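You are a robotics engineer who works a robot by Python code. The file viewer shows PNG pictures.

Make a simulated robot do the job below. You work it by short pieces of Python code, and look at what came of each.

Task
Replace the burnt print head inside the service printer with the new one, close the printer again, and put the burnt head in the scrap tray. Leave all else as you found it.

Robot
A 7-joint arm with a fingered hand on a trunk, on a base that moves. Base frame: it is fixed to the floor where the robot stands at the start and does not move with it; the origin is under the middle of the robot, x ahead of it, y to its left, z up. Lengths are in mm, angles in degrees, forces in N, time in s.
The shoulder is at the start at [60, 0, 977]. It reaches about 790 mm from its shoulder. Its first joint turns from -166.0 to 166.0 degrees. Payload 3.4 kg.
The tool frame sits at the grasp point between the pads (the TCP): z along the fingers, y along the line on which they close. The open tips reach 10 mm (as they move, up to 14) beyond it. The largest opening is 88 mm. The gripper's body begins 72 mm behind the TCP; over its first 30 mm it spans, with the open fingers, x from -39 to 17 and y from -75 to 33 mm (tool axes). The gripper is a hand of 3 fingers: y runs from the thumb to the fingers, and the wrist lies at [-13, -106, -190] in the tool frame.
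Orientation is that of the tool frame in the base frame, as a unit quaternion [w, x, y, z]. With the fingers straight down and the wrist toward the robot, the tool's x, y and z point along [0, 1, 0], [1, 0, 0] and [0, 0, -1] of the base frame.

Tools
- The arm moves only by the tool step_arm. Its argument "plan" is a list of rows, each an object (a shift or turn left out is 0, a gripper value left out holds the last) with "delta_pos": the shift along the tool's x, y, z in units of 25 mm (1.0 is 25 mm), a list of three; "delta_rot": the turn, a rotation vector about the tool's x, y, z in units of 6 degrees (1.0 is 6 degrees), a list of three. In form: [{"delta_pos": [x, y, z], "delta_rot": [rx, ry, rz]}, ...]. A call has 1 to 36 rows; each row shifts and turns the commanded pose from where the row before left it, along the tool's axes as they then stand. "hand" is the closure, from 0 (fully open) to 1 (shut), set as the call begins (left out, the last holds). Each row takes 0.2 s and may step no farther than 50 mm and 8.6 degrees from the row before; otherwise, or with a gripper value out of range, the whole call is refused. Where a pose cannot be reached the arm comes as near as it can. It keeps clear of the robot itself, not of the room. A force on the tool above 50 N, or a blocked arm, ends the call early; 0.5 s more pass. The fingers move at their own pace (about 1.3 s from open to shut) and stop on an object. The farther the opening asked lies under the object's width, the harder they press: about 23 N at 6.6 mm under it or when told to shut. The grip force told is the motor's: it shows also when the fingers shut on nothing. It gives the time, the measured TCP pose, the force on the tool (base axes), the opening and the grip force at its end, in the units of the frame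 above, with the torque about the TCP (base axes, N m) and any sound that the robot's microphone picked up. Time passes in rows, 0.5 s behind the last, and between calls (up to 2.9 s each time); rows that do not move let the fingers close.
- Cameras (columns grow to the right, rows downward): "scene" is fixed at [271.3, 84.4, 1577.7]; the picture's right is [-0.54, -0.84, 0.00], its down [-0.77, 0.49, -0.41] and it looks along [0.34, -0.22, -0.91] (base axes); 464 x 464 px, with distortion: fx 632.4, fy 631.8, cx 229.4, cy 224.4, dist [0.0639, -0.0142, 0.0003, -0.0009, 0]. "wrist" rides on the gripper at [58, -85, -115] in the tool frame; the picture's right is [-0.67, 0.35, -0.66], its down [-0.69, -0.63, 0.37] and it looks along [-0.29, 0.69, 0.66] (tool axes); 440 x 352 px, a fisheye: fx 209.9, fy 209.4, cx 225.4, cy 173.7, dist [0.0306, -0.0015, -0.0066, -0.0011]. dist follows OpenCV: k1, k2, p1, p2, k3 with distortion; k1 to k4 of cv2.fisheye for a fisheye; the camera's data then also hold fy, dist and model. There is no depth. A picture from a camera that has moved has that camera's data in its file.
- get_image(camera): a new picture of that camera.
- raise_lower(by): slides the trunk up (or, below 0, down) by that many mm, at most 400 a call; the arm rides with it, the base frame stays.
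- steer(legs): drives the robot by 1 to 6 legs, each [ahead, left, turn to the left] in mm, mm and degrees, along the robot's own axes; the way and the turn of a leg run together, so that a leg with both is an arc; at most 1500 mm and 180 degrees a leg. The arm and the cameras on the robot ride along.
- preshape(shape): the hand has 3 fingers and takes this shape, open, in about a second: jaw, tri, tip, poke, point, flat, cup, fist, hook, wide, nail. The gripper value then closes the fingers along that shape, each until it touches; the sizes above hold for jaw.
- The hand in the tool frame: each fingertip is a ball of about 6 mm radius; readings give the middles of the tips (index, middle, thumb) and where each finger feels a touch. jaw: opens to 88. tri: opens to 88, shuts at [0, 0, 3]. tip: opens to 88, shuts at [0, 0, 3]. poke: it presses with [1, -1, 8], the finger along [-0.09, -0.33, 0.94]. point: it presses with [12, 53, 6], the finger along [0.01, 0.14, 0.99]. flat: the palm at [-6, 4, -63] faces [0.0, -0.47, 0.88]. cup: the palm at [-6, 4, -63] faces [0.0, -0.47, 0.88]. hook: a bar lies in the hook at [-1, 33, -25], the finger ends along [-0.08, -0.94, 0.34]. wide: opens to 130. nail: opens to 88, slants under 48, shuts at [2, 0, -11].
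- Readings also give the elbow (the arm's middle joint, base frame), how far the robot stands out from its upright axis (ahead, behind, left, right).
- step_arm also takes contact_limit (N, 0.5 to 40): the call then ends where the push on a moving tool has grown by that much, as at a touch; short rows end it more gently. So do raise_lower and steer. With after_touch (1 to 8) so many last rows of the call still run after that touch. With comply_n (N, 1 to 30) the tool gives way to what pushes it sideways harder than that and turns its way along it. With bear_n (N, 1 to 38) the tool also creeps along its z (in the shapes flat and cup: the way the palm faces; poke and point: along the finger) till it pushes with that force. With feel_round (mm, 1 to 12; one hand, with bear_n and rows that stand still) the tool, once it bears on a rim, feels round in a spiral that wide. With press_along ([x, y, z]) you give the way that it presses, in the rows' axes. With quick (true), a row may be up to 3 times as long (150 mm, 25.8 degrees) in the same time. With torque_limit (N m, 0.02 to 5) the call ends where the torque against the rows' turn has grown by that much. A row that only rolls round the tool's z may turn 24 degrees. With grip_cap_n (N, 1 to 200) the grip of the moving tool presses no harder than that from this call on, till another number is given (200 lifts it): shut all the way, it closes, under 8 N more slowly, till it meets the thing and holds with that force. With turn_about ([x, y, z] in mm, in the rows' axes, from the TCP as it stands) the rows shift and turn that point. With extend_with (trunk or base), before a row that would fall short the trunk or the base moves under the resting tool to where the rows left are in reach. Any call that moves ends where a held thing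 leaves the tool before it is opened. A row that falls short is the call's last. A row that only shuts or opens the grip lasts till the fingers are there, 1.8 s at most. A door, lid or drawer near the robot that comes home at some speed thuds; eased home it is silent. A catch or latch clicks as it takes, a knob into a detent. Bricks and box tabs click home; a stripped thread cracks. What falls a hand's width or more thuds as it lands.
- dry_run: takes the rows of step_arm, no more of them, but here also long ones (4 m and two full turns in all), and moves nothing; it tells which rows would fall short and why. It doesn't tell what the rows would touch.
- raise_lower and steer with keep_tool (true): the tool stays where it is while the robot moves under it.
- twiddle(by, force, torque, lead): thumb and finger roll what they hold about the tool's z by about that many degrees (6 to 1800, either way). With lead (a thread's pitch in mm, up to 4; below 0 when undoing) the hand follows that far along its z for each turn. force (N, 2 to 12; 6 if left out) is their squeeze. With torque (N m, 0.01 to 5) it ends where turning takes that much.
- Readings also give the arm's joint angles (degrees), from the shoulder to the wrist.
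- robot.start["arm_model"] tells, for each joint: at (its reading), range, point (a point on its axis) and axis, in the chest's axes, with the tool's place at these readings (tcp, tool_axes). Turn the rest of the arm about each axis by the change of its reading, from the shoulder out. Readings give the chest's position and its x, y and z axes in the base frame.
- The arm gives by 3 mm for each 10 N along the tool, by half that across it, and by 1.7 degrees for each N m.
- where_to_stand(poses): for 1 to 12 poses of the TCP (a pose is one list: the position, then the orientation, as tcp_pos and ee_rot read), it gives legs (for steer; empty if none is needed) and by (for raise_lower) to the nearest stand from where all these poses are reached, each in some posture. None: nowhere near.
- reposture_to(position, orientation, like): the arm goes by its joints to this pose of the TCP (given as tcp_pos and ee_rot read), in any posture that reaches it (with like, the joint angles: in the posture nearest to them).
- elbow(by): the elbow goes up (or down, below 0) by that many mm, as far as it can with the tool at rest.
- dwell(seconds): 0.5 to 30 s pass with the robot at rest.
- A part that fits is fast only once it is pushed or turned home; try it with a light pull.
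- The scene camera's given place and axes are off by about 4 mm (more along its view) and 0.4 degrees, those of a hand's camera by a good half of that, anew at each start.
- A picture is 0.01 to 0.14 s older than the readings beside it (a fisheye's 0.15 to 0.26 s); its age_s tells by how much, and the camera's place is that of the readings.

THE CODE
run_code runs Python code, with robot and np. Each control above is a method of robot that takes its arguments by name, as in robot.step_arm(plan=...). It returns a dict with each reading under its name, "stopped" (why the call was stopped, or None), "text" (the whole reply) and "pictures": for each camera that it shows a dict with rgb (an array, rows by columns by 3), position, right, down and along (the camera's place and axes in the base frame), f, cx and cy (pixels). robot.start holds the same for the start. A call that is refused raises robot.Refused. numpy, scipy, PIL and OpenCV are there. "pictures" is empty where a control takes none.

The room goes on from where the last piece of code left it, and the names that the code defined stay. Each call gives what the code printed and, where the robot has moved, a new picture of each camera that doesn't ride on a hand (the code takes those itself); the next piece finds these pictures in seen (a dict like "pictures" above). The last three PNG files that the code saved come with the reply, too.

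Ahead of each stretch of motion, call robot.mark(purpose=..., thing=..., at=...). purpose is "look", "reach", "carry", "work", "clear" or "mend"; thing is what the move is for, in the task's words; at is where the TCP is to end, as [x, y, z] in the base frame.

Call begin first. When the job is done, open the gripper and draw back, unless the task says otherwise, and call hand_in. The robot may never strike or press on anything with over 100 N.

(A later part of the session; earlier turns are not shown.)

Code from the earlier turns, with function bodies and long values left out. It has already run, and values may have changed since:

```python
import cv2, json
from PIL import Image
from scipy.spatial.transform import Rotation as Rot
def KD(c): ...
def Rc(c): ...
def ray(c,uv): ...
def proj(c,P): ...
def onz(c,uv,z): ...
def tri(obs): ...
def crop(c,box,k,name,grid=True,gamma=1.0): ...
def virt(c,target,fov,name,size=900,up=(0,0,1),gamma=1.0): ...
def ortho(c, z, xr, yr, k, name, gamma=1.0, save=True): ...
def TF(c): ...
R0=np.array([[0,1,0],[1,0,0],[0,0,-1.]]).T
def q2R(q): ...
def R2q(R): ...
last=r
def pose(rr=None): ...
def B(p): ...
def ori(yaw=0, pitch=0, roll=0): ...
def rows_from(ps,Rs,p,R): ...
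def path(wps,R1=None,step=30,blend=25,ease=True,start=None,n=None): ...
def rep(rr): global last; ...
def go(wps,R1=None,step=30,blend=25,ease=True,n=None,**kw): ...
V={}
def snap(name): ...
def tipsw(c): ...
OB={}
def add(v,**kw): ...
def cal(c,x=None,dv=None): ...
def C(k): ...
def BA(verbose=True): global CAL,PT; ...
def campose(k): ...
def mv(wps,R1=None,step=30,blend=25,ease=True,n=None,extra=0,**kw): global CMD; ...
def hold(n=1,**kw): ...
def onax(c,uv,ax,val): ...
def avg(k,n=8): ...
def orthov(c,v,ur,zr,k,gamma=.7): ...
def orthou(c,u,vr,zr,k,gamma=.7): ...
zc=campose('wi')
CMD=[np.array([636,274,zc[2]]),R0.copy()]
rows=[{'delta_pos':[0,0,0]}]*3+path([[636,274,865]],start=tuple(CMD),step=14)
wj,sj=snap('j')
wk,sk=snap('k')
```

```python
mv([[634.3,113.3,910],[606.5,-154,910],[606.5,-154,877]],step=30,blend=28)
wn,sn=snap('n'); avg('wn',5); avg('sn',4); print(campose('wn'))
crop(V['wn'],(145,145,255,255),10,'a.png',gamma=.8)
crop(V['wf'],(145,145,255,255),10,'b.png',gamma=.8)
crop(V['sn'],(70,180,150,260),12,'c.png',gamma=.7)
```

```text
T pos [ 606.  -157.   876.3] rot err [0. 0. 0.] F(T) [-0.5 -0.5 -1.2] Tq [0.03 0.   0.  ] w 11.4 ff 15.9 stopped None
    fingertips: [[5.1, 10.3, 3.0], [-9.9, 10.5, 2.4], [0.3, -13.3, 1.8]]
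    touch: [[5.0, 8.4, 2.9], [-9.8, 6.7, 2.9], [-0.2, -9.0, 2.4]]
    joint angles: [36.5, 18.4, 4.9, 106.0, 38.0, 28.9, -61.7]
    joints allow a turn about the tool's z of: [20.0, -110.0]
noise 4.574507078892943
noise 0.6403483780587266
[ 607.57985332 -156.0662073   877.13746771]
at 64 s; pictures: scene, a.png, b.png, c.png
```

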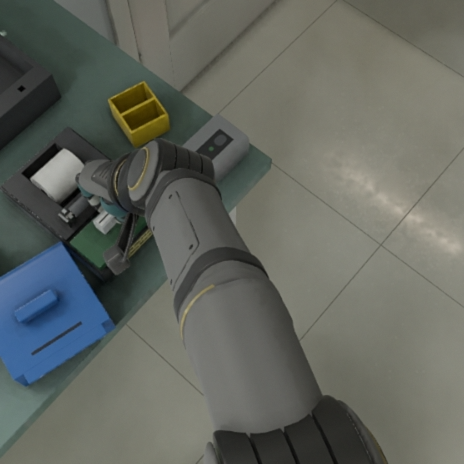

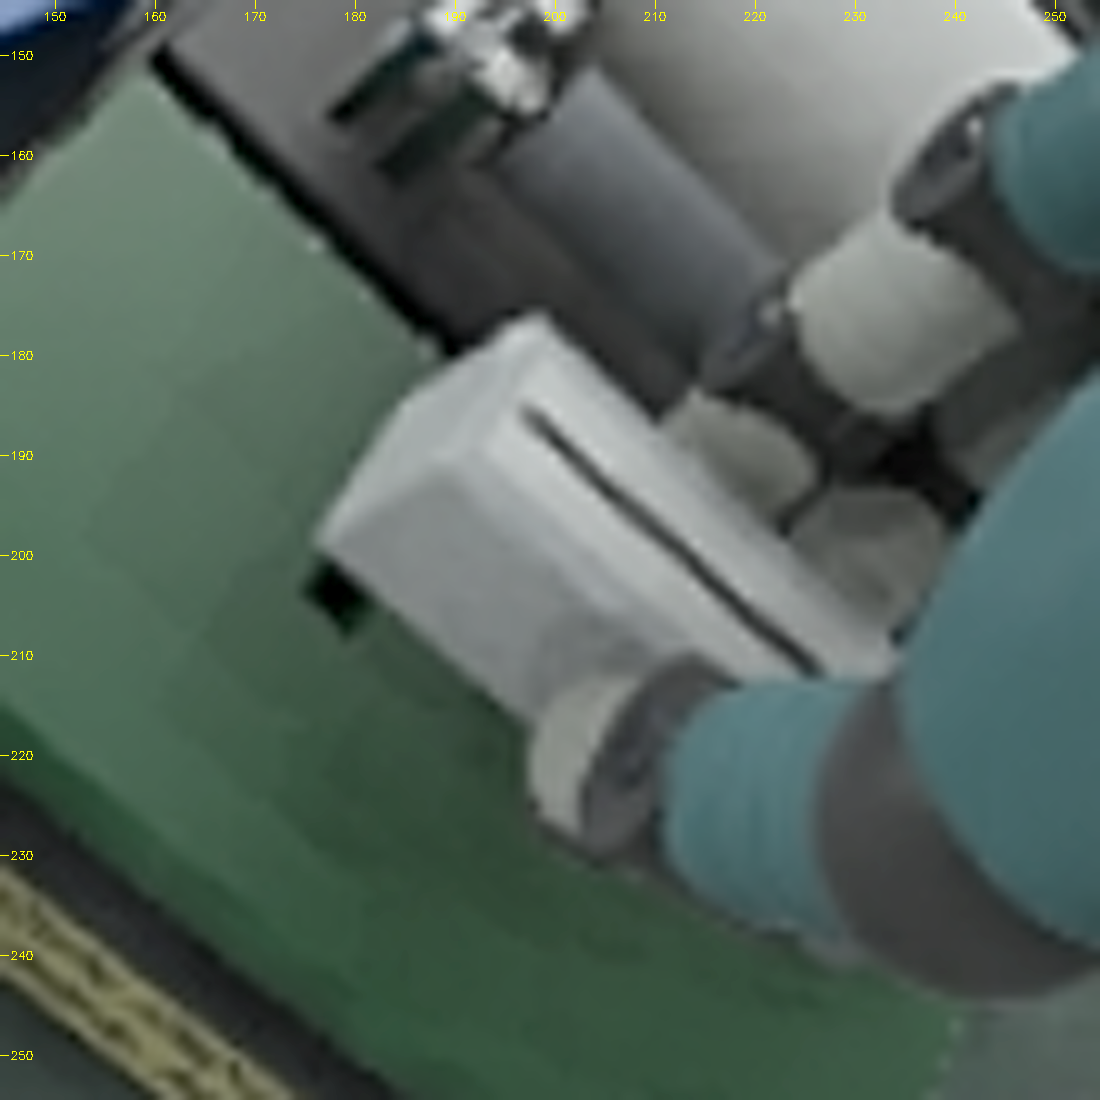

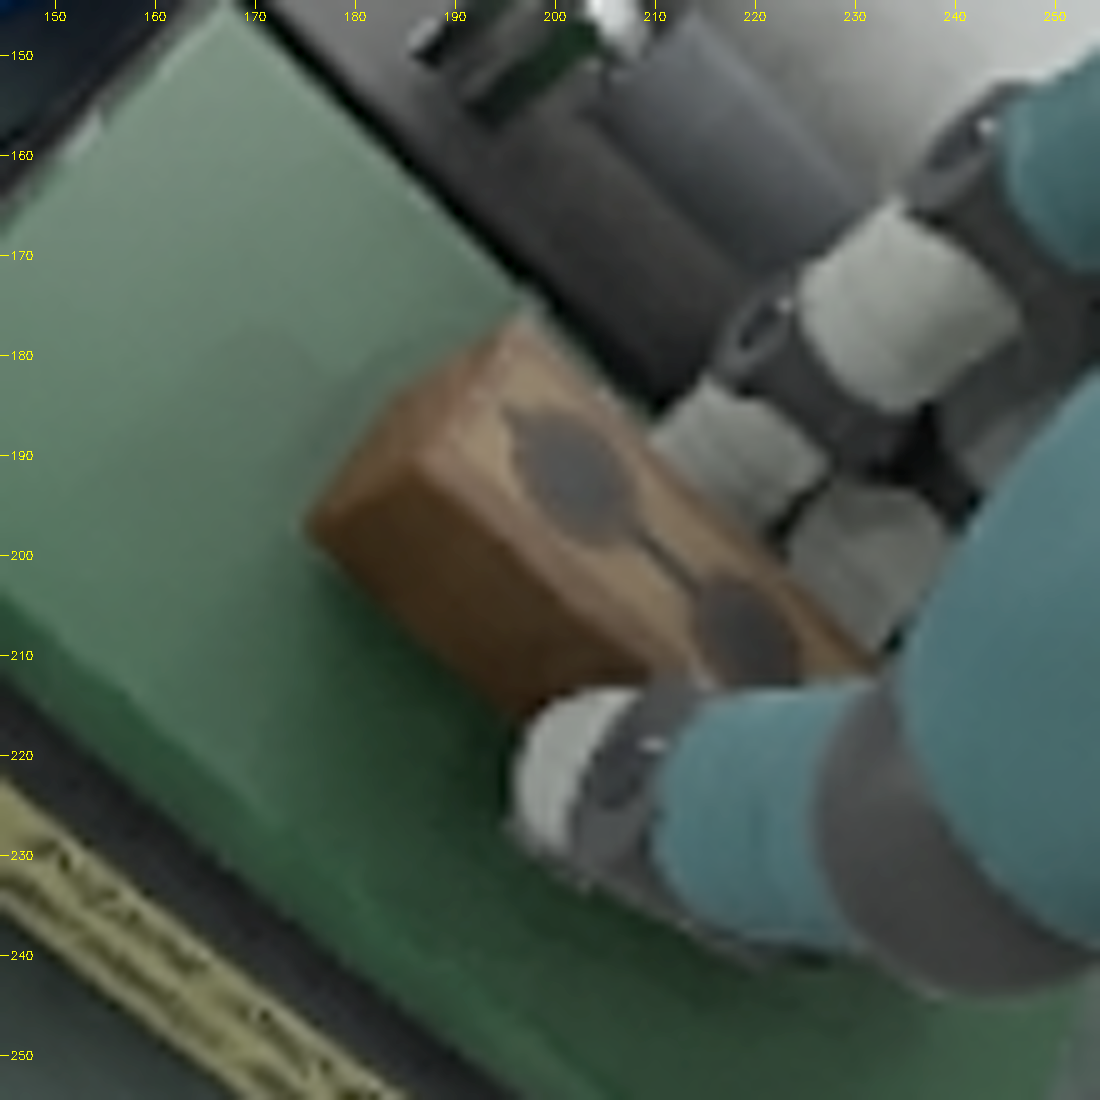

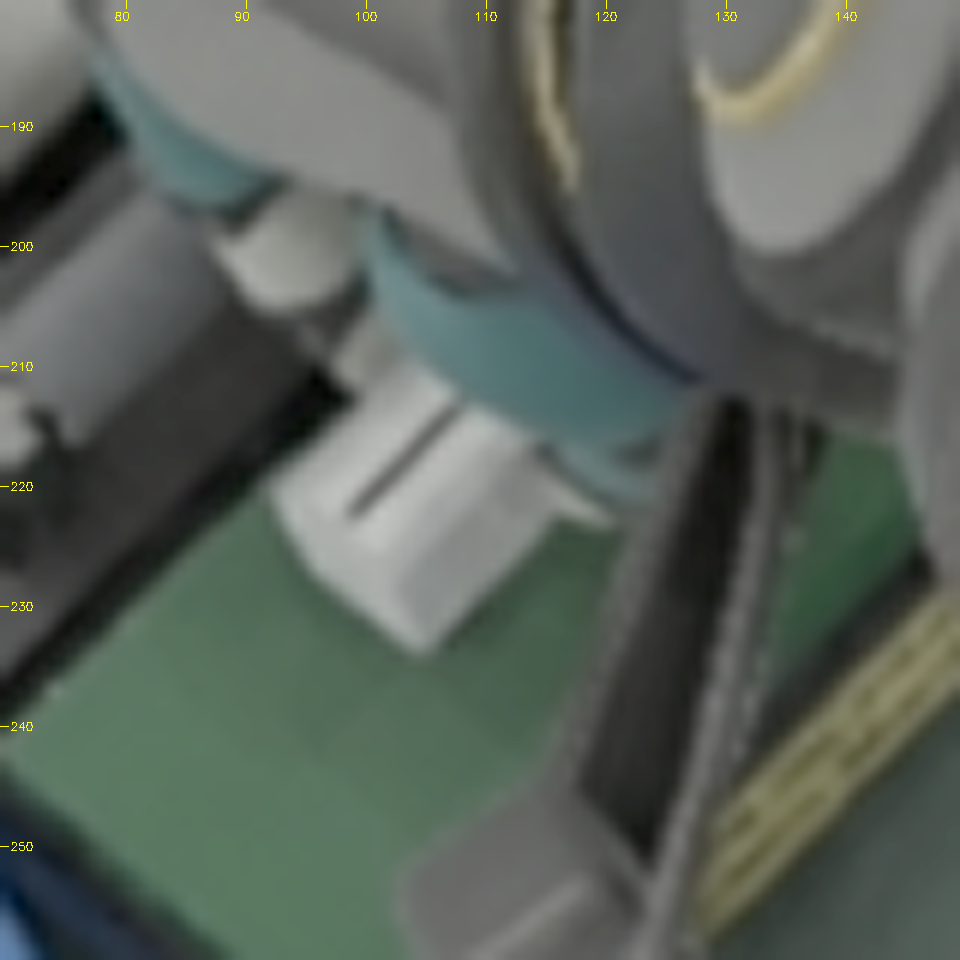

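```python
from scipy.optimize import minimize
def sample(c,P):
    m=proj(c,P).astype(np.float32); g=c['rgb'].astype(np.float32)
    from scipy.ndimage import map_coordinates
    return np.stack([map_coordinates(g[...,i],[m[:,1],m[:,0]],order=1) for i in range(3)],1)
def align(ka,kb,regs,z):
    # shift (du,dv) such that view ka at P+d matches view kb at P, on plane z
    P=np.vstack([np.stack(np.meshgrid(np.arange(a,b,.5),np.arange(c,d,.5),[z]),-1).reshape(-1,3) for a,b,c,d in regs])
    A,Bc=C(ka),C(kb); ib=sample(Bc,P); ib=(ib-ib.mean(0)).ravel()
    def f(d):
        ia=sample(A,P+[d[0],d[1],0]); ia=(ia-ia.mean(0)).ravel(); return -ia@ib/np.linalg.norm(ia)/np.linalg.norm(ib)
    o=minimize(f,[0,0],method='Nelder-Mead',options=dict(initial_simplex=[[0,0],[1,0],[0,1]],xatol=.02)); return o.x.round(2),round(-o.fun,3)
for k in('wn','wf','wg'):
    print(k,'board vs we',align(k,'we',[(572,636,-106,-93),(624,637,-118,-100)],847.5))
print('hole wn',onz(C('wn'),[(174.7,203.7),(179.3,208.3)],847.5).round(1),'hole wg',onz(C('wg'),(176,205.2),847.5).round(1))
print('line wn',onz(C('wn'),[(196.7,185.3),(226,211.5)],882.8).round(1))
print('line sn',onz(C('sn'),[(98.8,222.6),(108,213.3)],882.8).round(1))
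print('tri',tri([(C('wn'),(196.7,185.3)),(C('sn'),(98.8,222.6))]),tri([(C('wn'),(175.8,199)),(C('sn'),(104.6,234.4))]))
print('old line wf',onz(C('wf'),[(195,185.5),(202,192.4),(211,201)],865.8).round(1), 'old corner',onz(C('wf'),(174.7,197.2),848).round(1))
print('new at pad wl',onz(C('wl'),[(196.5,186.5),(226,212.5)],833).round(1),campose('wl'),campose('wf'))
a=ortho(C('wn'),882.8,(585,625),(-175,-115),12,'a.png',save=False,gamma=.9); b=ortho(C('wf'),865.8,(585,625),(-175,-115),12,'a.png',save=False,gamma=.7)
c_=ortho(C('sn'),882.8,(585,625),(-175,-115),12,'a.png',save=False,gamma=.9); d=ortho(C('sd'),865.8,(585,625),(-175,-115),12,'a.png',save=False,gamma=.7)
im=np.vstack([np.hstack([a,b]),np.hstack([c_,d])]).copy()
for y in(240,720): cv2.line(im,(0,y),(1440,y),(255,0,0),1)
Image.fromarray(im).save('a.png')
```

```text
wn board vs we (array([2.62, 0.47]), np.float64(0.976))
wf board vs we (array([-0.9 ,  0.13]), np.float64(0.979))
wg board vs we (array([ 1.16, -0.97]), np.float64(0.991))
hole wn [[ 604.2 -134.7  847.5]
 [ 603.9 -140.1  847.5]] hole wg [ 605.6 -138.   847.5]
line wn [[ 606.1 -131.2  882.8]
 [ 607.  -160.9  882.8]]
line sn [[ 603.5 -131.6  882.8]
 [ 603.8 -147.3  882.8]]
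tri (array([ 600.7, -129.8,  889.3]), [[0.5, 0.8], [-0.5, 0.2]]) (array([ 590.1, -126.2,  876.9]), [[0.1, 0.1], [-0.1, 0.0]])
old line wf [[ 603.7 -129.8  865.8]
 [ 603.5 -136.8  865.8]
 [ 603.5 -146.   865.8]] old corner [ 596.6 -127.   848. ]
new at pad wl [[629.2 137.1 833. ]
 [630.3 107.5 833. ]] [632.05161616 112.2925136  826.94019425] [ 605.55550245 -154.66658829  861.21417653]
at 64 s; pictures: a.png
```

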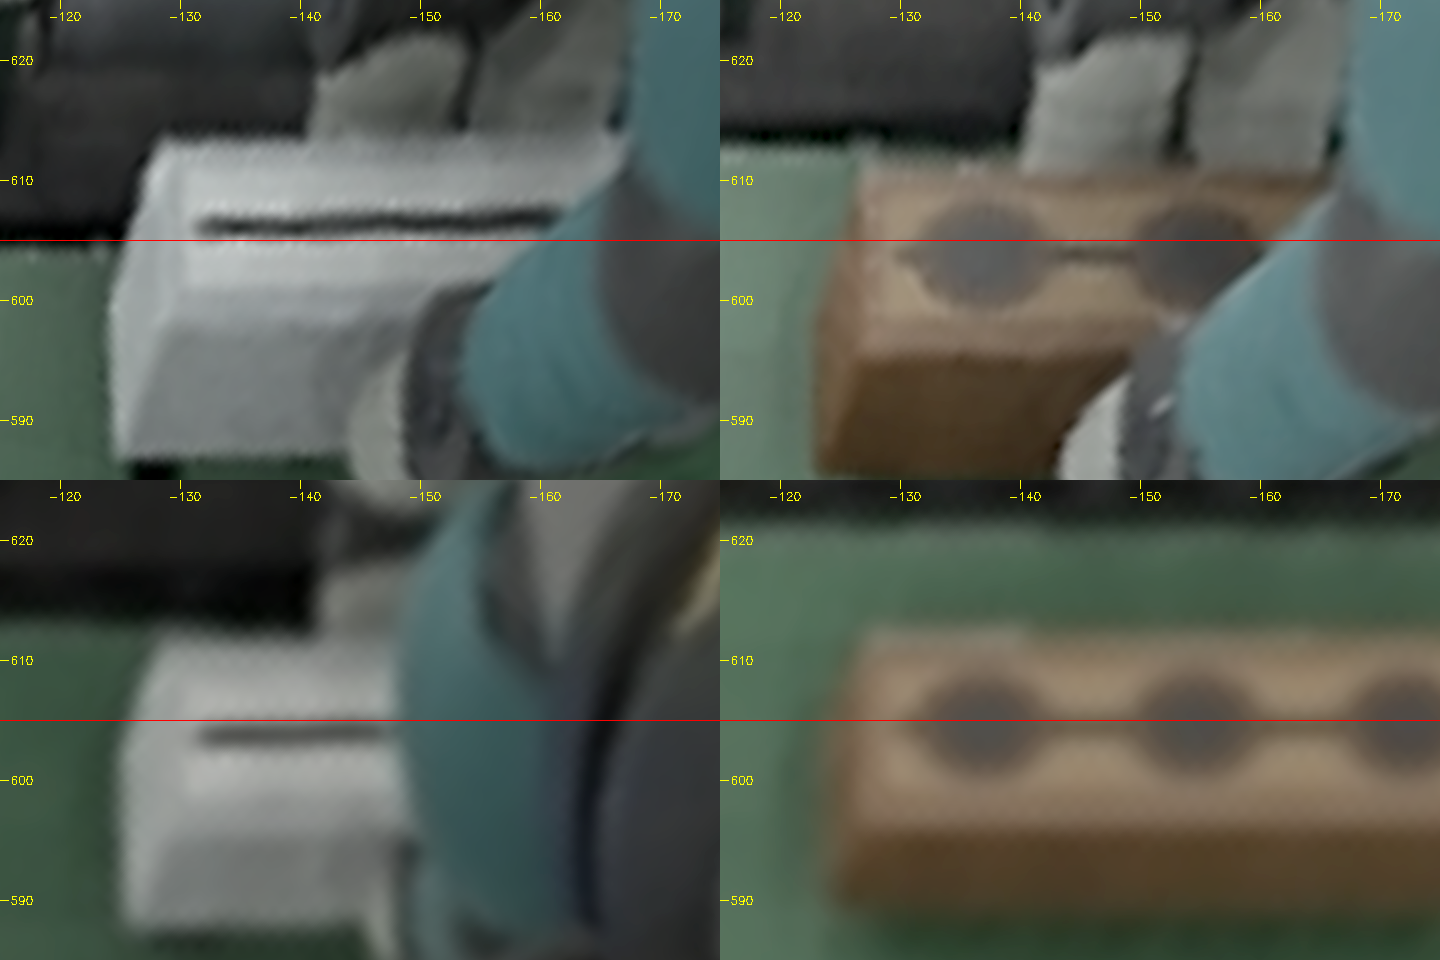

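```python
robot.mark(purpose='work',thing='new print head',at=B([607.1,-152.5,860]))
RN=ori(yaw=-1.5)
rows=path([[607.1,-152.5,873]],RN,start=tuple(CMD),n=1)+path([[607.1,-152.5,860]],start=(np.array([607.1,-152.5,873]),RN),step=2.2,ease=False)
rep(robot.step_arm(plan=rows,contact_limit=3))
wo,so=snap('o'); print(campose('wo'))
crop(V['wo'],(145,145,255,255),8,'a.png',gamma=.8)
```

```text
T pos [ 605.7 -155.1  866.4] rot err [ 0.   0.  -1.6] F(T) [ 0.4  0.1 -0.9] Tq [ 0.05 -0.03  0.01] w 11.2 ff 16.1 stopped stopped in row 6: the force on the tool changed by as much as was asked; the commanded pose now lies on the row's line, as far along as the tool got
    fingertips: [[5.1, 10.3, 3.0], [-9.9, 10.5, 2.4], [0.3, -13.3, 1.8]]
    touch: [[4.9, 6.1, 2.6], [-9.1, 6.9, 3.5], [0.0, -9.3, 2.0]]
    joint angles: [36.1, 18.8, 5.1, 107.3, 38.6, 26.4, -61.0]
    joints allow a turn about the tool's z of: [20.0, -110.0]
    stopped in row 6: the force on the tool changed by as much as was asked; the commanded pose now lies on the row's line, as far along as the tool got
[ 606.52665288 -153.64959567  866.13965193]
at 66 s; pictures: scene, a.png
```

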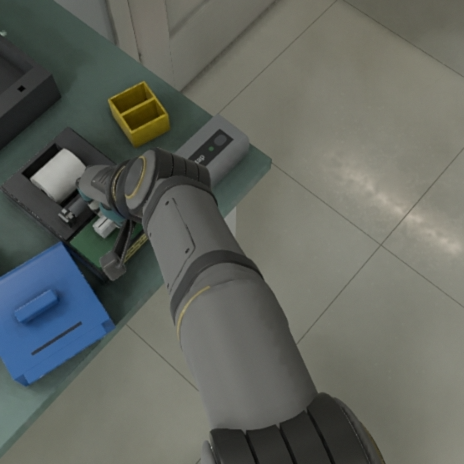

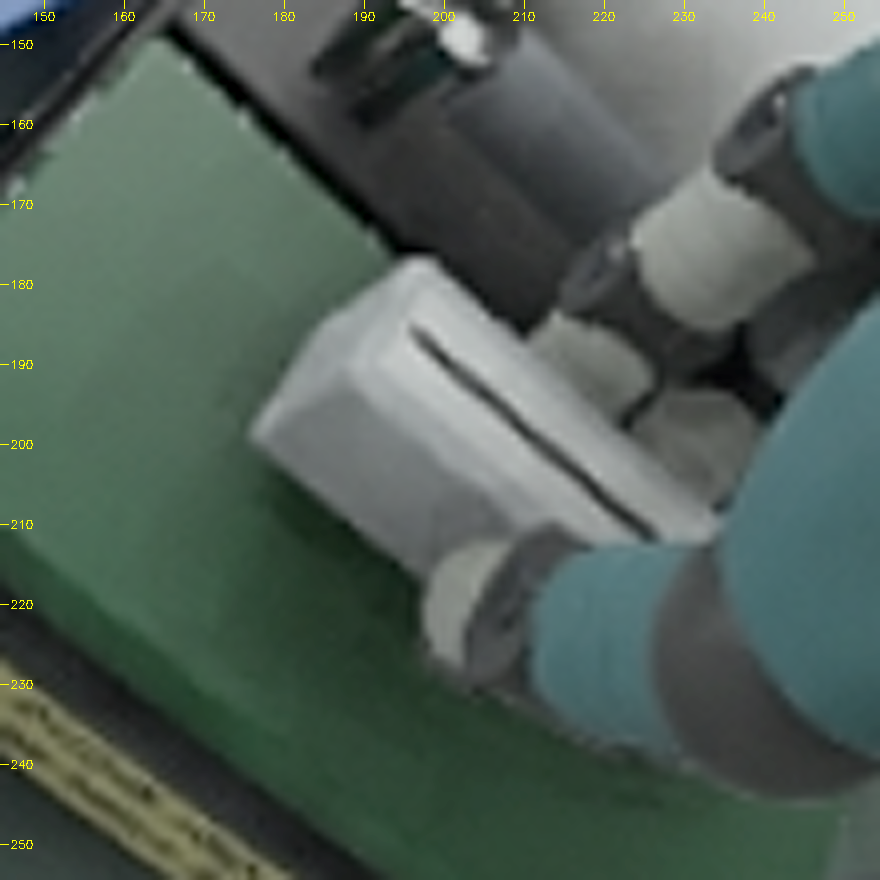

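```python
avg('wo',5); avg('so',4)
BREG=[(572,636,-106,-93),(624,637,-118,-100)]
d,q=align('wo','we',BREG,847.5); print(d,q)
def lineend(c,z,u0,vr,thr=.5):
    # centre of the dark line at several v, and its left end
    out=[]
    for v in np.arange(vr[0],vr[1],-2.):
        us=np.arange(u0-3.5,u0+3.5,.1); P=np.stack([us,np.full_like(us,v),np.full_like(us,z)],1)
        g=np.mean([sample(c,P+[0,dv,0]).mean(1) for dv in(-.7,0,.7)],0); w_=np.clip((g.max()+g.min())/2-g,0,None); out.append((v,(w_*us).sum()/w_.sum()))
    out=np.array(out); k=np.polyfit(out[:,0],out[:,1],1)
    vs=np.arange(vr[0]+7,vr[0]-3,-.1); g=sample(c,np.stack([np.polyval(k,vs),vs,np.full_like(vs,z)],1)).mean(1)
    i=np.argmax(g<(g.max()+g.min())/2)
    return dict(u_at_155=round(np.polyval(k,-155),2),yaw=round(np.degrees(-k[0]),2),left=round(vs[i],2))
zt=866.2+5.7
print('wo',lineend(C('wo'),zt,605,(-134,-157))); print('so',lineend(C('so'),zt,604.5,(-134,-146)))
print('wn',lineend(C('wn'),882.8,606.5,(-134,-157))); print('sn',lineend(C('sn'),882.8,604,(-134,-146)))
a=ortho(C('wo'),zt,(585,625),(-175,-115),12,'a.png',save=False,gamma=.9); b=ortho(C('wf'),865.8,(585,625),(-175,-115),12,'a.png',save=False,gamma=.7)
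c_=ortho(C('so'),zt,(585,625),(-175,-115),12,'a.png',save=False,gamma=.9); d_=ortho(C('sd'),865.8,(585,625),(-175,-115),12,'a.png',save=False,gamma=.7)
im=np.vstack([np.hstack([a,b]),np.hstack([c_,d_])]).copy()
for y in(240,720): cv2.line(im,(0,y),(1440,y),(255,0,0),1)
Image.fromarray(im).save('a.png')
```

```text
noise 4.212522186813723
noise 0.6399026795378476
[0.17 0.65] 0.965
wo {'u_at_155': np.float64(605.39), 'yaw': np.float64(1.35), 'left': np.float64(-128.9)}
so {'u_at_155': np.float64(605.88), 'yaw': np.float64(1.87), 'left': np.float64(-130.0)}
wn {'u_at_155': np.float64(606.54), 'yaw': np.float64(1.3), 'left': np.float64(-131.9)}
sn {'u_at_155': np.float64(604.42), 'yaw': np.float64(1.94), 'left': np.float64(-131.9)}
at 66 s; pictures: a.png
```

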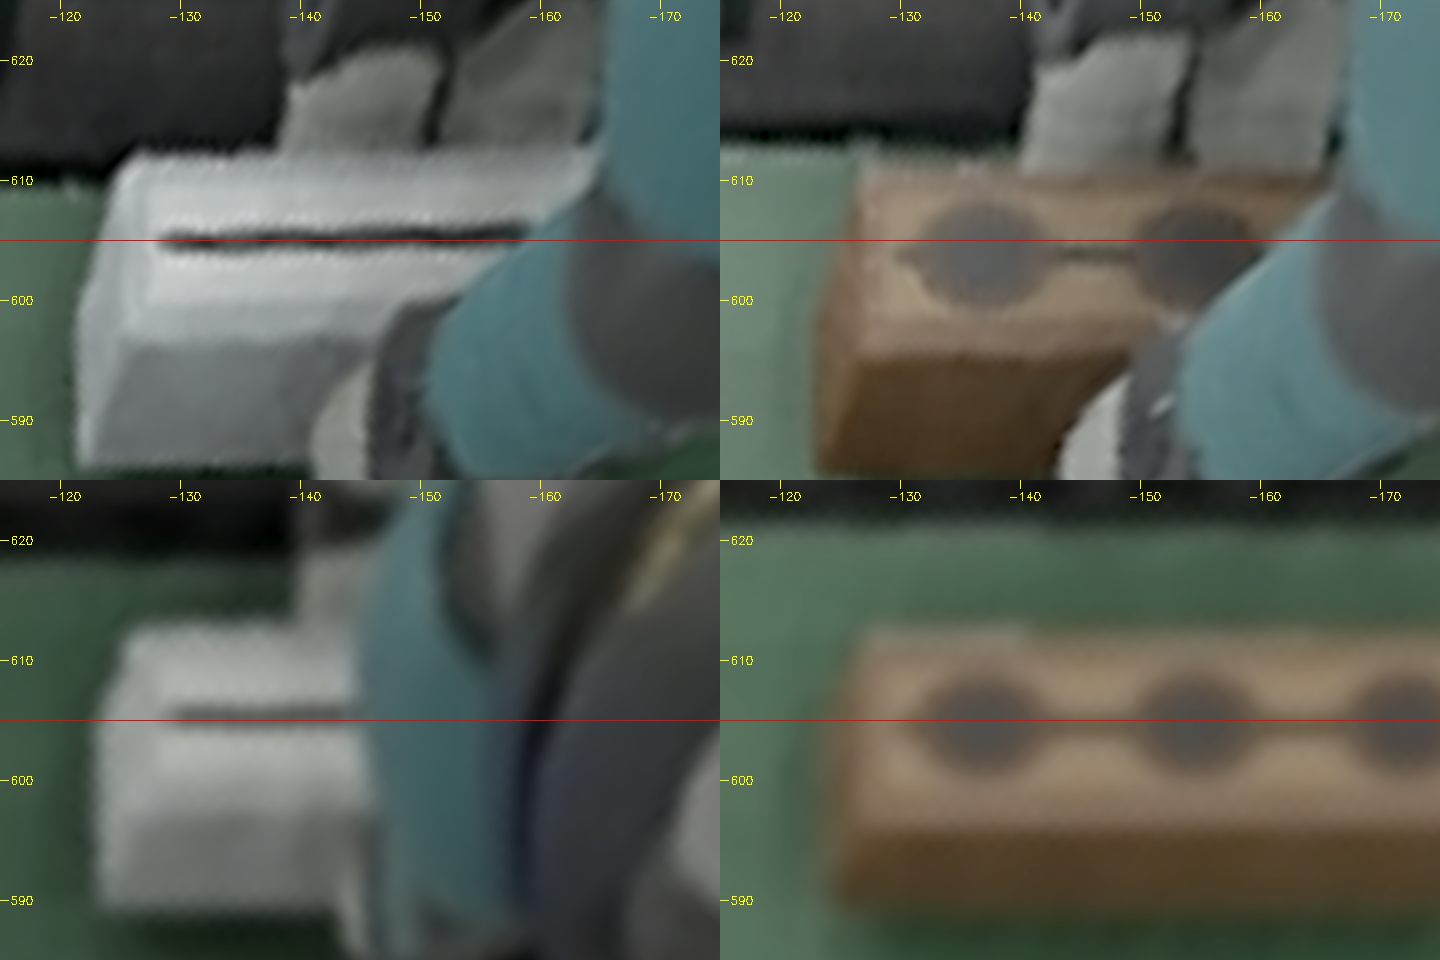

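```python
for k in('wn','wo'):
    c=V[k]; print(k,Rot.from_matrix(Rc(c)@Rc(V['we']).T).as_rotvec(degrees=True).round(2))
p0=np.array([607.1,-152.5,866]); RN2=ori(yaw=-2.3)
rows=path([p0+[-0.9,-0.6,0]],RN2,start=(p0,RN),n=2)+[{'delta_pos':[0,0,0]}]*5
rep(robot.step_arm(plan=rows,bear_n=6))
wp_,sp=snap('p'); print(campose('wp'))
crop(V['wp'],(145,145,255,255),8,'a.png',gamma=.8)
```

```text
wn [ 0.08 -0.    0.12]
wo [ 0.02  0.06 -1.31]
T pos [ 607.1 -154.9  864.6] rot err [ 0.   0.  -1.9] F(T) [0.8 0.8 4.3] Tq [ 0.    0.   -0.01] w 11.2 ff 15.9 stopped None
    mean force: [0.74, 0.61, 4.09]
    fingertips: [[5.1, 10.3, 3.0], [-9.9, 10.5, 2.4], [0.3, -13.3, 1.8]]
    touch: [[5.1, 7.2, 2.4], [-8.9, 7.3, 3.0], [-0.2, -9.1, 2.2]]
    joint angles: [36.2, 19.0, 5.3, 107.7, 39.1, 25.6, -61.4]
    joints allow a turn about the tool's z of: [20.0, -110.0]
[ 606.33853084 -153.6407319   863.23654387]
at 67 s; pictures: scene, a.png
```

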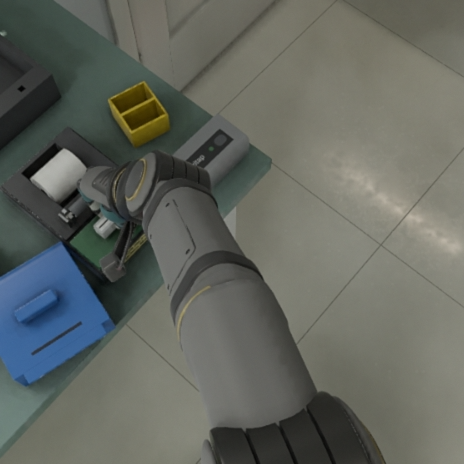

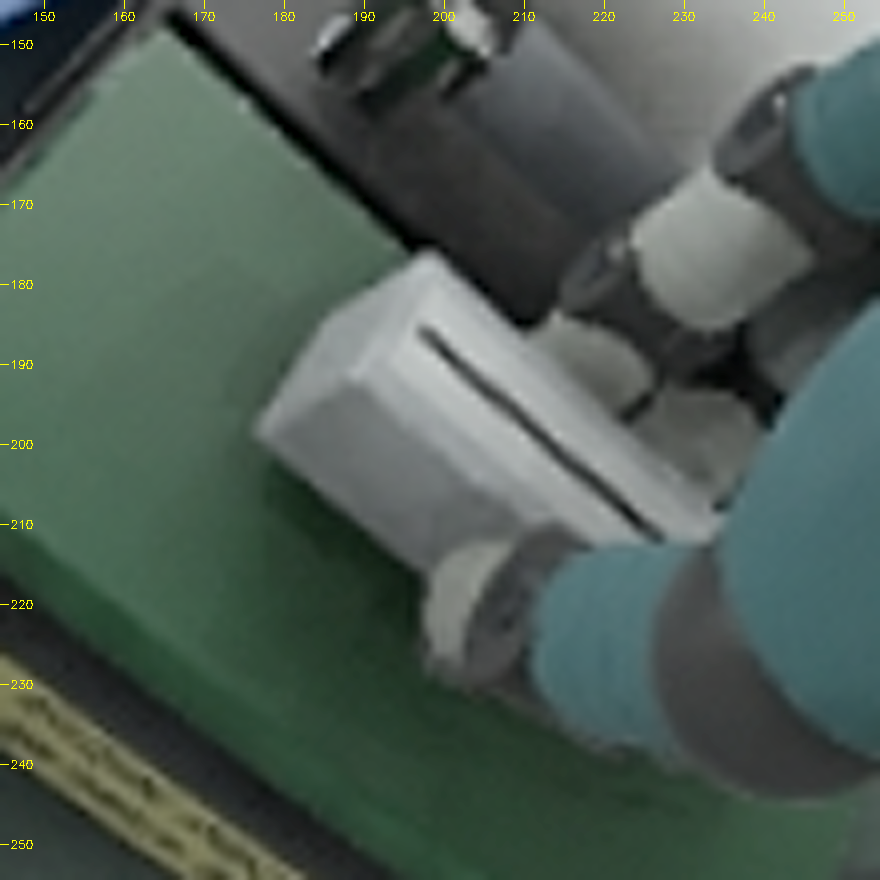

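```python
avg('wp',4); avg('sp',4)
print(align('wp','we',BREG,847.5))
zt=863.7+5.9
print('wp',lineend(C('wp'),zt,605,(-134,-157))); print('sp',lineend(C('sp'),zt,604.5,(-134,-146)))
ims=[]
for k in('so','sp','sd'):
    crop(V[k],(85,205,125,245),12,'t.png',gamma=.7); ims.append(np.array(Image.open('t.png')))
Image.fromarray(np.hstack(ims)).save('a.png')
```

```text
noise 5.898648085999471
noise 0.6403874561065631
(array([-0.61,  0.7 ]), np.float64(0.97))
wp {'u_at_155': np.float64(605.35), 'yaw': np.float64(0.78), 'left': np.float64(-129.3)}
sp {'u_at_155': np.float64(605.7), 'yaw': np.float64(1.91), 'left': np.float64(-129.7)}
at 67 s; pictures: t.png, a.png
```

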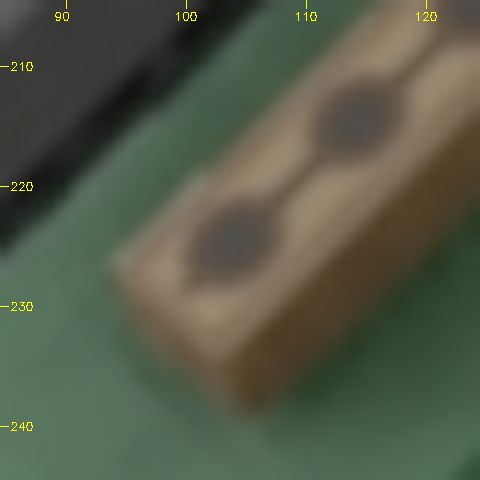

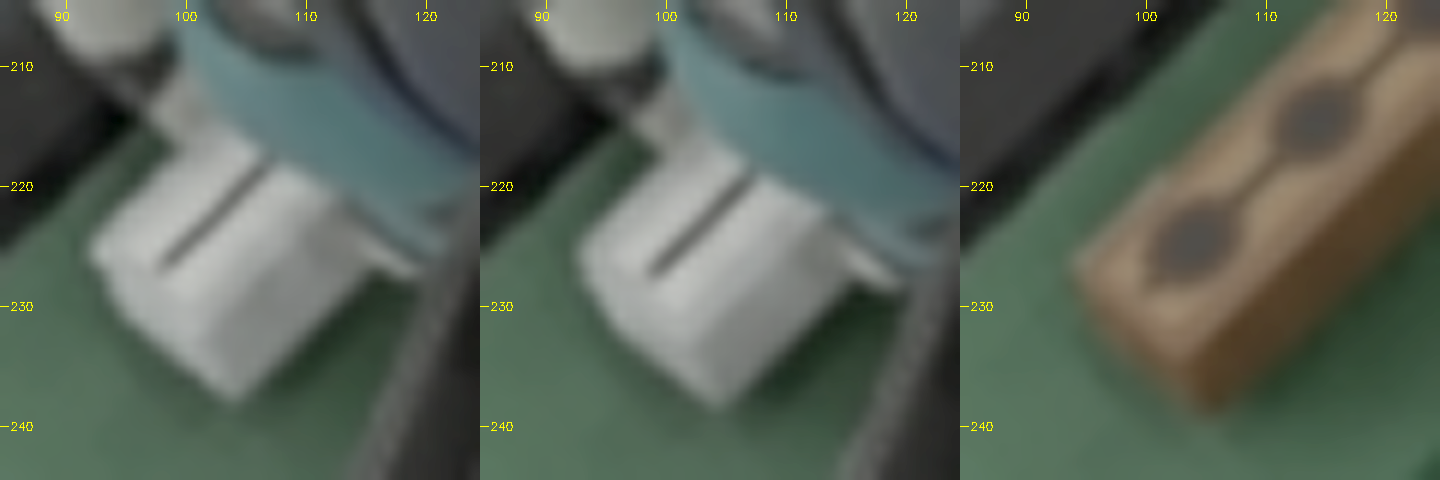

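```python
hold(8,bear_n=13)
wq,sq=snap('q'); avg('sq',4); print(campose('wq'))
ims=[]
for k in('sp','sq','sd'):
    crop(V[k],(85,205,125,245),12,'a.png',gamma=.7); ims.append(np.array(Image.open('a.png')))
Image.fromarray(np.hstack(ims)).save('a.png')
crop(V['wq'],(145,145,255,255),8,'b.png',gamma=.8)
```

```text
T pos [ 605.6 -156.3  858.5] rot err [-0.1 -0.2 -2. ] F(T) [ 0.4  1.3 12.7] Tq [-0.01  0.01  0.02] w 11.5 ff 15.7 stopped None
    mean force: [0.47, 0.57, 8.02]
    fingertips: [[5.1, 10.3, 3.0], [-9.9, 10.5, 2.4], [0.3, -13.3, 1.8]]
    touch: [[5.2, 6.9, 2.6], [-9.2, 7.1, 3.5], [0.3, -8.9, 1.5]]
    joint angles: [36.9, 19.9, 6.0, 107.9, 40.3, 24.5, -62.9]
    joints allow a turn about the tool's z of: [20.0, -120.0]
    heard: snap
noise 0.6405588528104967
[ 606.3461858  -154.66576506  858.09801628]
at 69 s; pictures: scene, a.png, b.png
```

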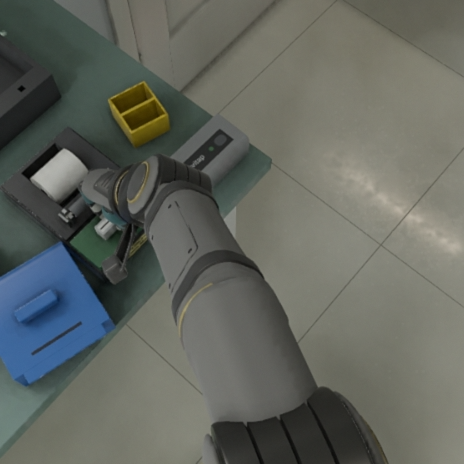

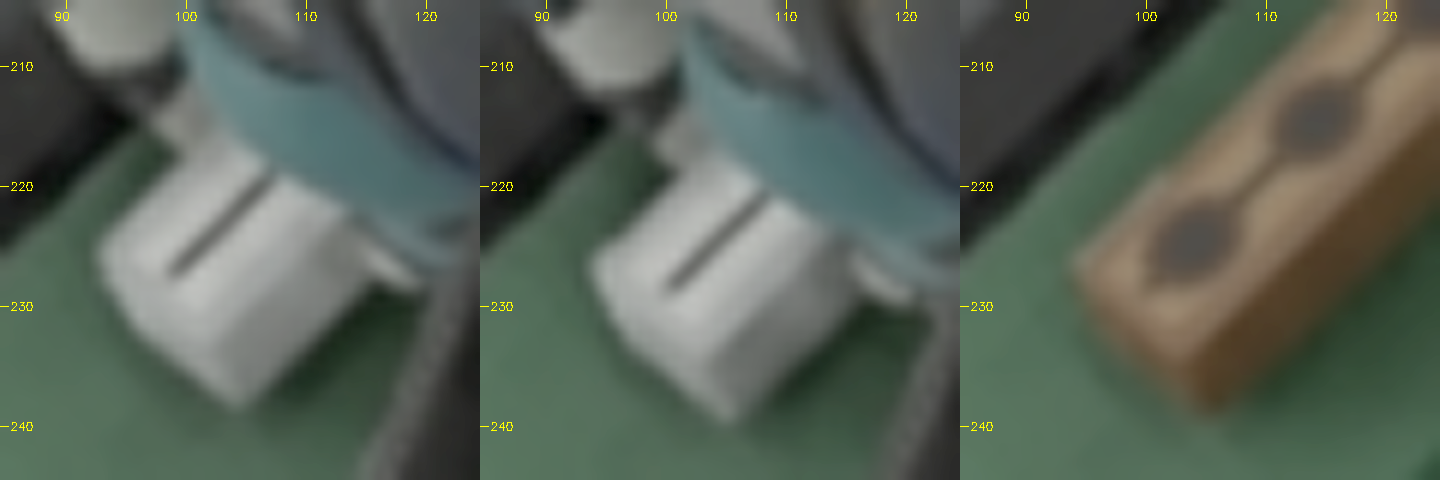

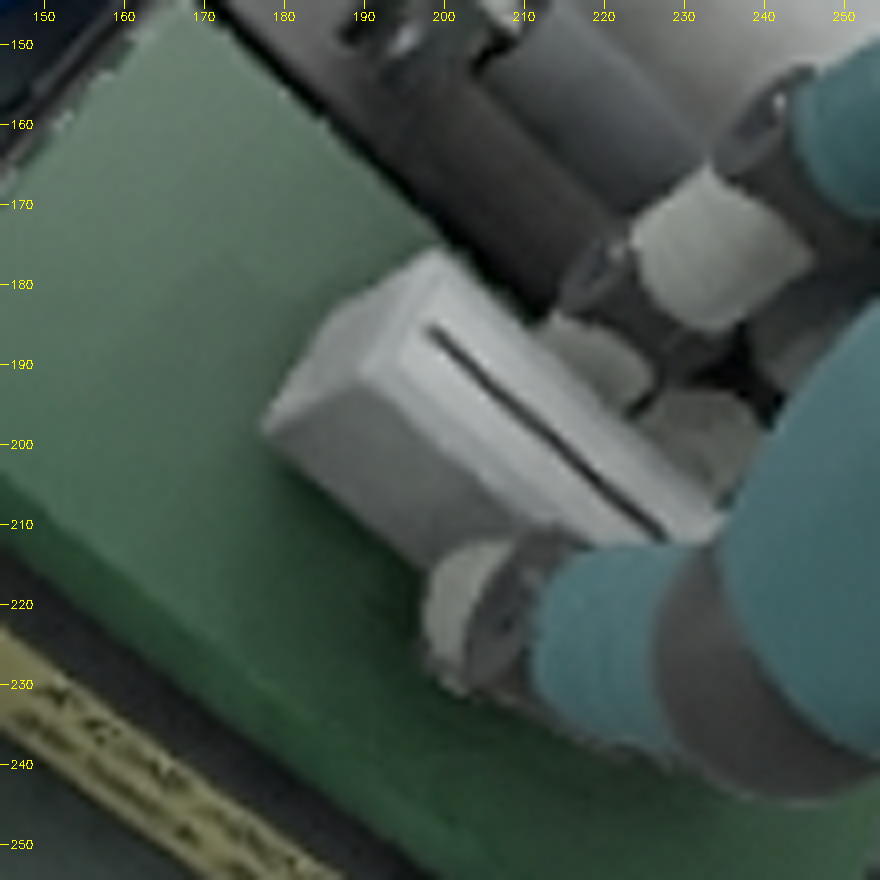

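```python
robot.mark(purpose='clear',thing='new print head',at=B([606.3,-153.3,888]))
p0=np.array([606.3,-153.3,854.5])
rows=path([p0+[0,0,4.5]],start=(p0,RN2),n=1)+[{'delta_pos':[0,0,0]}]*2+path([[606.3,-153.3,888]],start=(p0+[0,0,4.5],RN2),step=12)
rep(robot.step_arm(plan=rows,hand=0.62))
wr,sr=snap('r'); print(campose('wr')); 
CMD=[np.array([606.3,-153.3,888]),RN2]
a=ortho(C('sh'),840,(540,640),(-375,-220),7,'a.png',save=False,gamma=.8); b=ortho(C('s0'),876.3,(555,655),(-232,-77),7,'a.png',save=False,gamma=.8)
Image.fromarray(np.vstack([a,b])).save('a.png')
crop(wr,(100,100,320,340),5,'b.png',gamma=.8)
```

```text
T pos [ 604.4 -155.4  884.5] rot err [ 0.2 -0.  -2. ] F(T) [-0.3 -0.4  0.4] Tq [0.01 0.01 0.  ] w 33.5 ff 0.0 stopped None
    fingertips: [[6.0, 22.5, 2.9], [-8.7, 21.5, 3.3], [-0.7, -22.8, 2.4]]
    joint angles: [34.8, 16.6, 3.6, 106.4, 35.8, 28.9, -57.1]
    joints allow a turn about the tool's z of: [20.0, -110.0]
[ 607.04676431 -153.60658955  885.70850026]
at 71 s; pictures: scene, a.png, b.png
```

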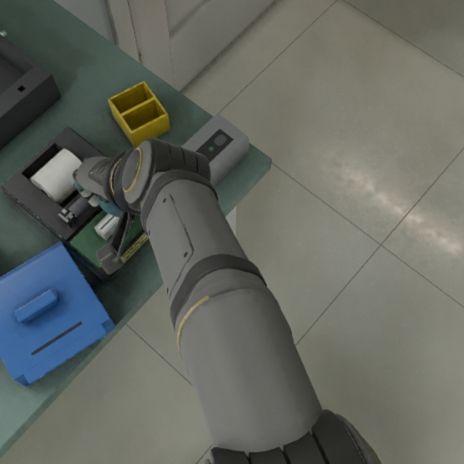

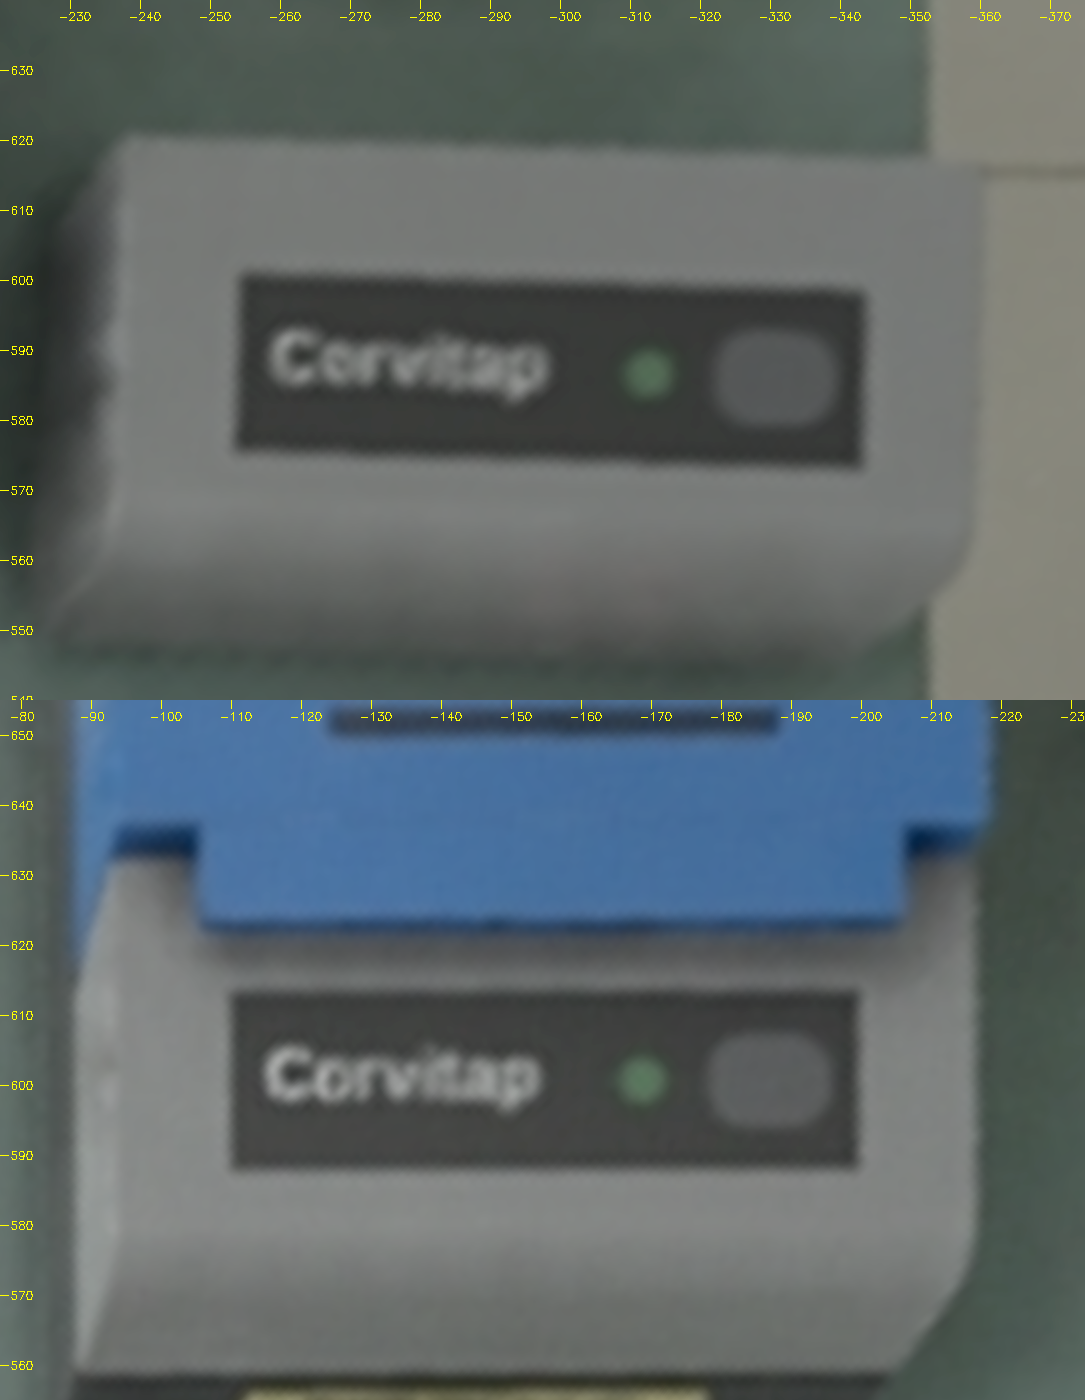

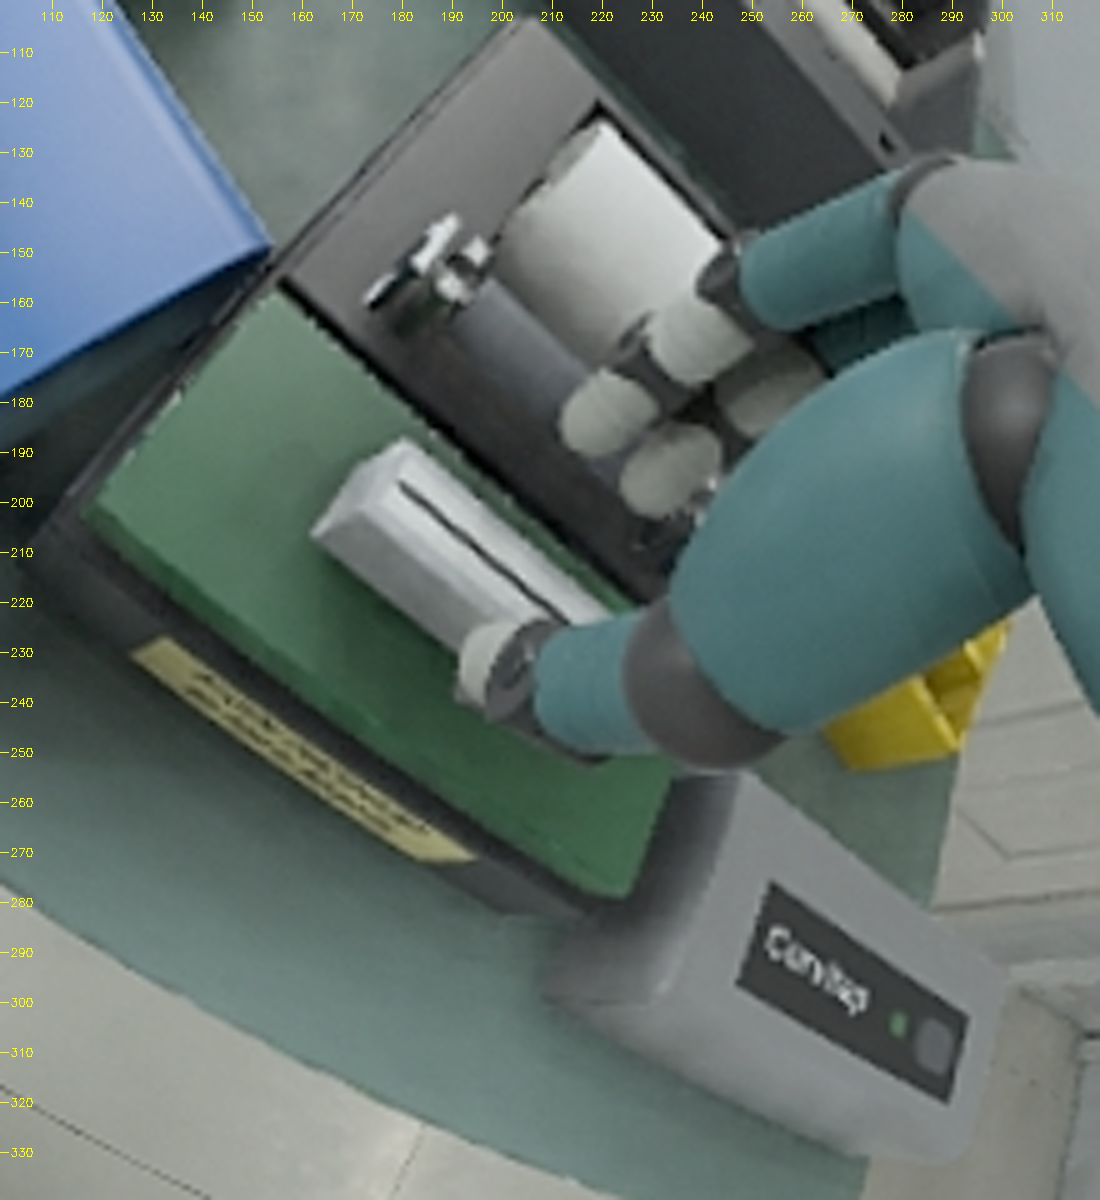

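```python
CMD=[np.array([606.3,-153.3,885.8]),RN2]
RG2=ori(yaw=-1.8,pitch=-3)
robot.mark(purpose='reach',thing='printer front shell',at=B([591,-297.4,830.5]))
mv([[591,-297.4,886],[591,-297.4,831]],RG2,step=22,blend=28,hand=0.17)
if not last['stopped']:
    hold(1,hand=1.0,grip_cap_n=16)
    if last['finger_force']<10: hold(2)
ws,ss=snap('s'); print(campose('ws'))
ims=[]
for k in('ws','wa'):
    crop(V[k],(105,105,285,295),4,'a.png',gamma=.8); ims.append(np.array(Image.open('a.png')))
Image.fromarray(np.hstack(ims)).save('a.png')
```

```text
T pos [ 591.5 -300.6  830. ] rot err [-0.1 -2.5 -1.9] F(T) [-0.5 -1.3 -0.2] Tq [ 0.01  0.04 -0.03] w 71.8 ff 0.1 stopped None
    fingertips: [[5.2, 42.3, 2.6], [-9.4, 41.6, 2.5], [0.0, -43.4, 2.2]]
    joint angles: [52.5, 37.7, 5.5, 86.6, 45.2, 35.8, -80.1]
    joints allow a turn about the tool's z of: [150.0, -60.0]
T pos [ 591.4 -300.4  832. ] rot err [-0.1 -2.5 -1.9] F(T) [ 1.3  0.6 -0.1] Tq [-0.    0.02  0.01] w 52.8 ff 15.7 stopped None
    mean force: [0.08, -0.08, -0.01]
    fingertips: [[4.8, 33.2, 3.1], [-9.0, 33.2, 3.6], [0.1, -33.5, 3.0]]
    touch: [[4.3, 30.3, 2.5], [-9.1, 29.4, 3.3], [-0.2, -28.9, 2.9]]
    joint angles: [52.4, 37.7, 5.4, 86.6, 45.1, 35.8, -80.1]
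    joints allow a turn about the tool's z of: [150.0, -60.0]
[ 591.52720746 -298.3932353   830.4597331 ]
at 75 s; pictures: scene, a.png
```

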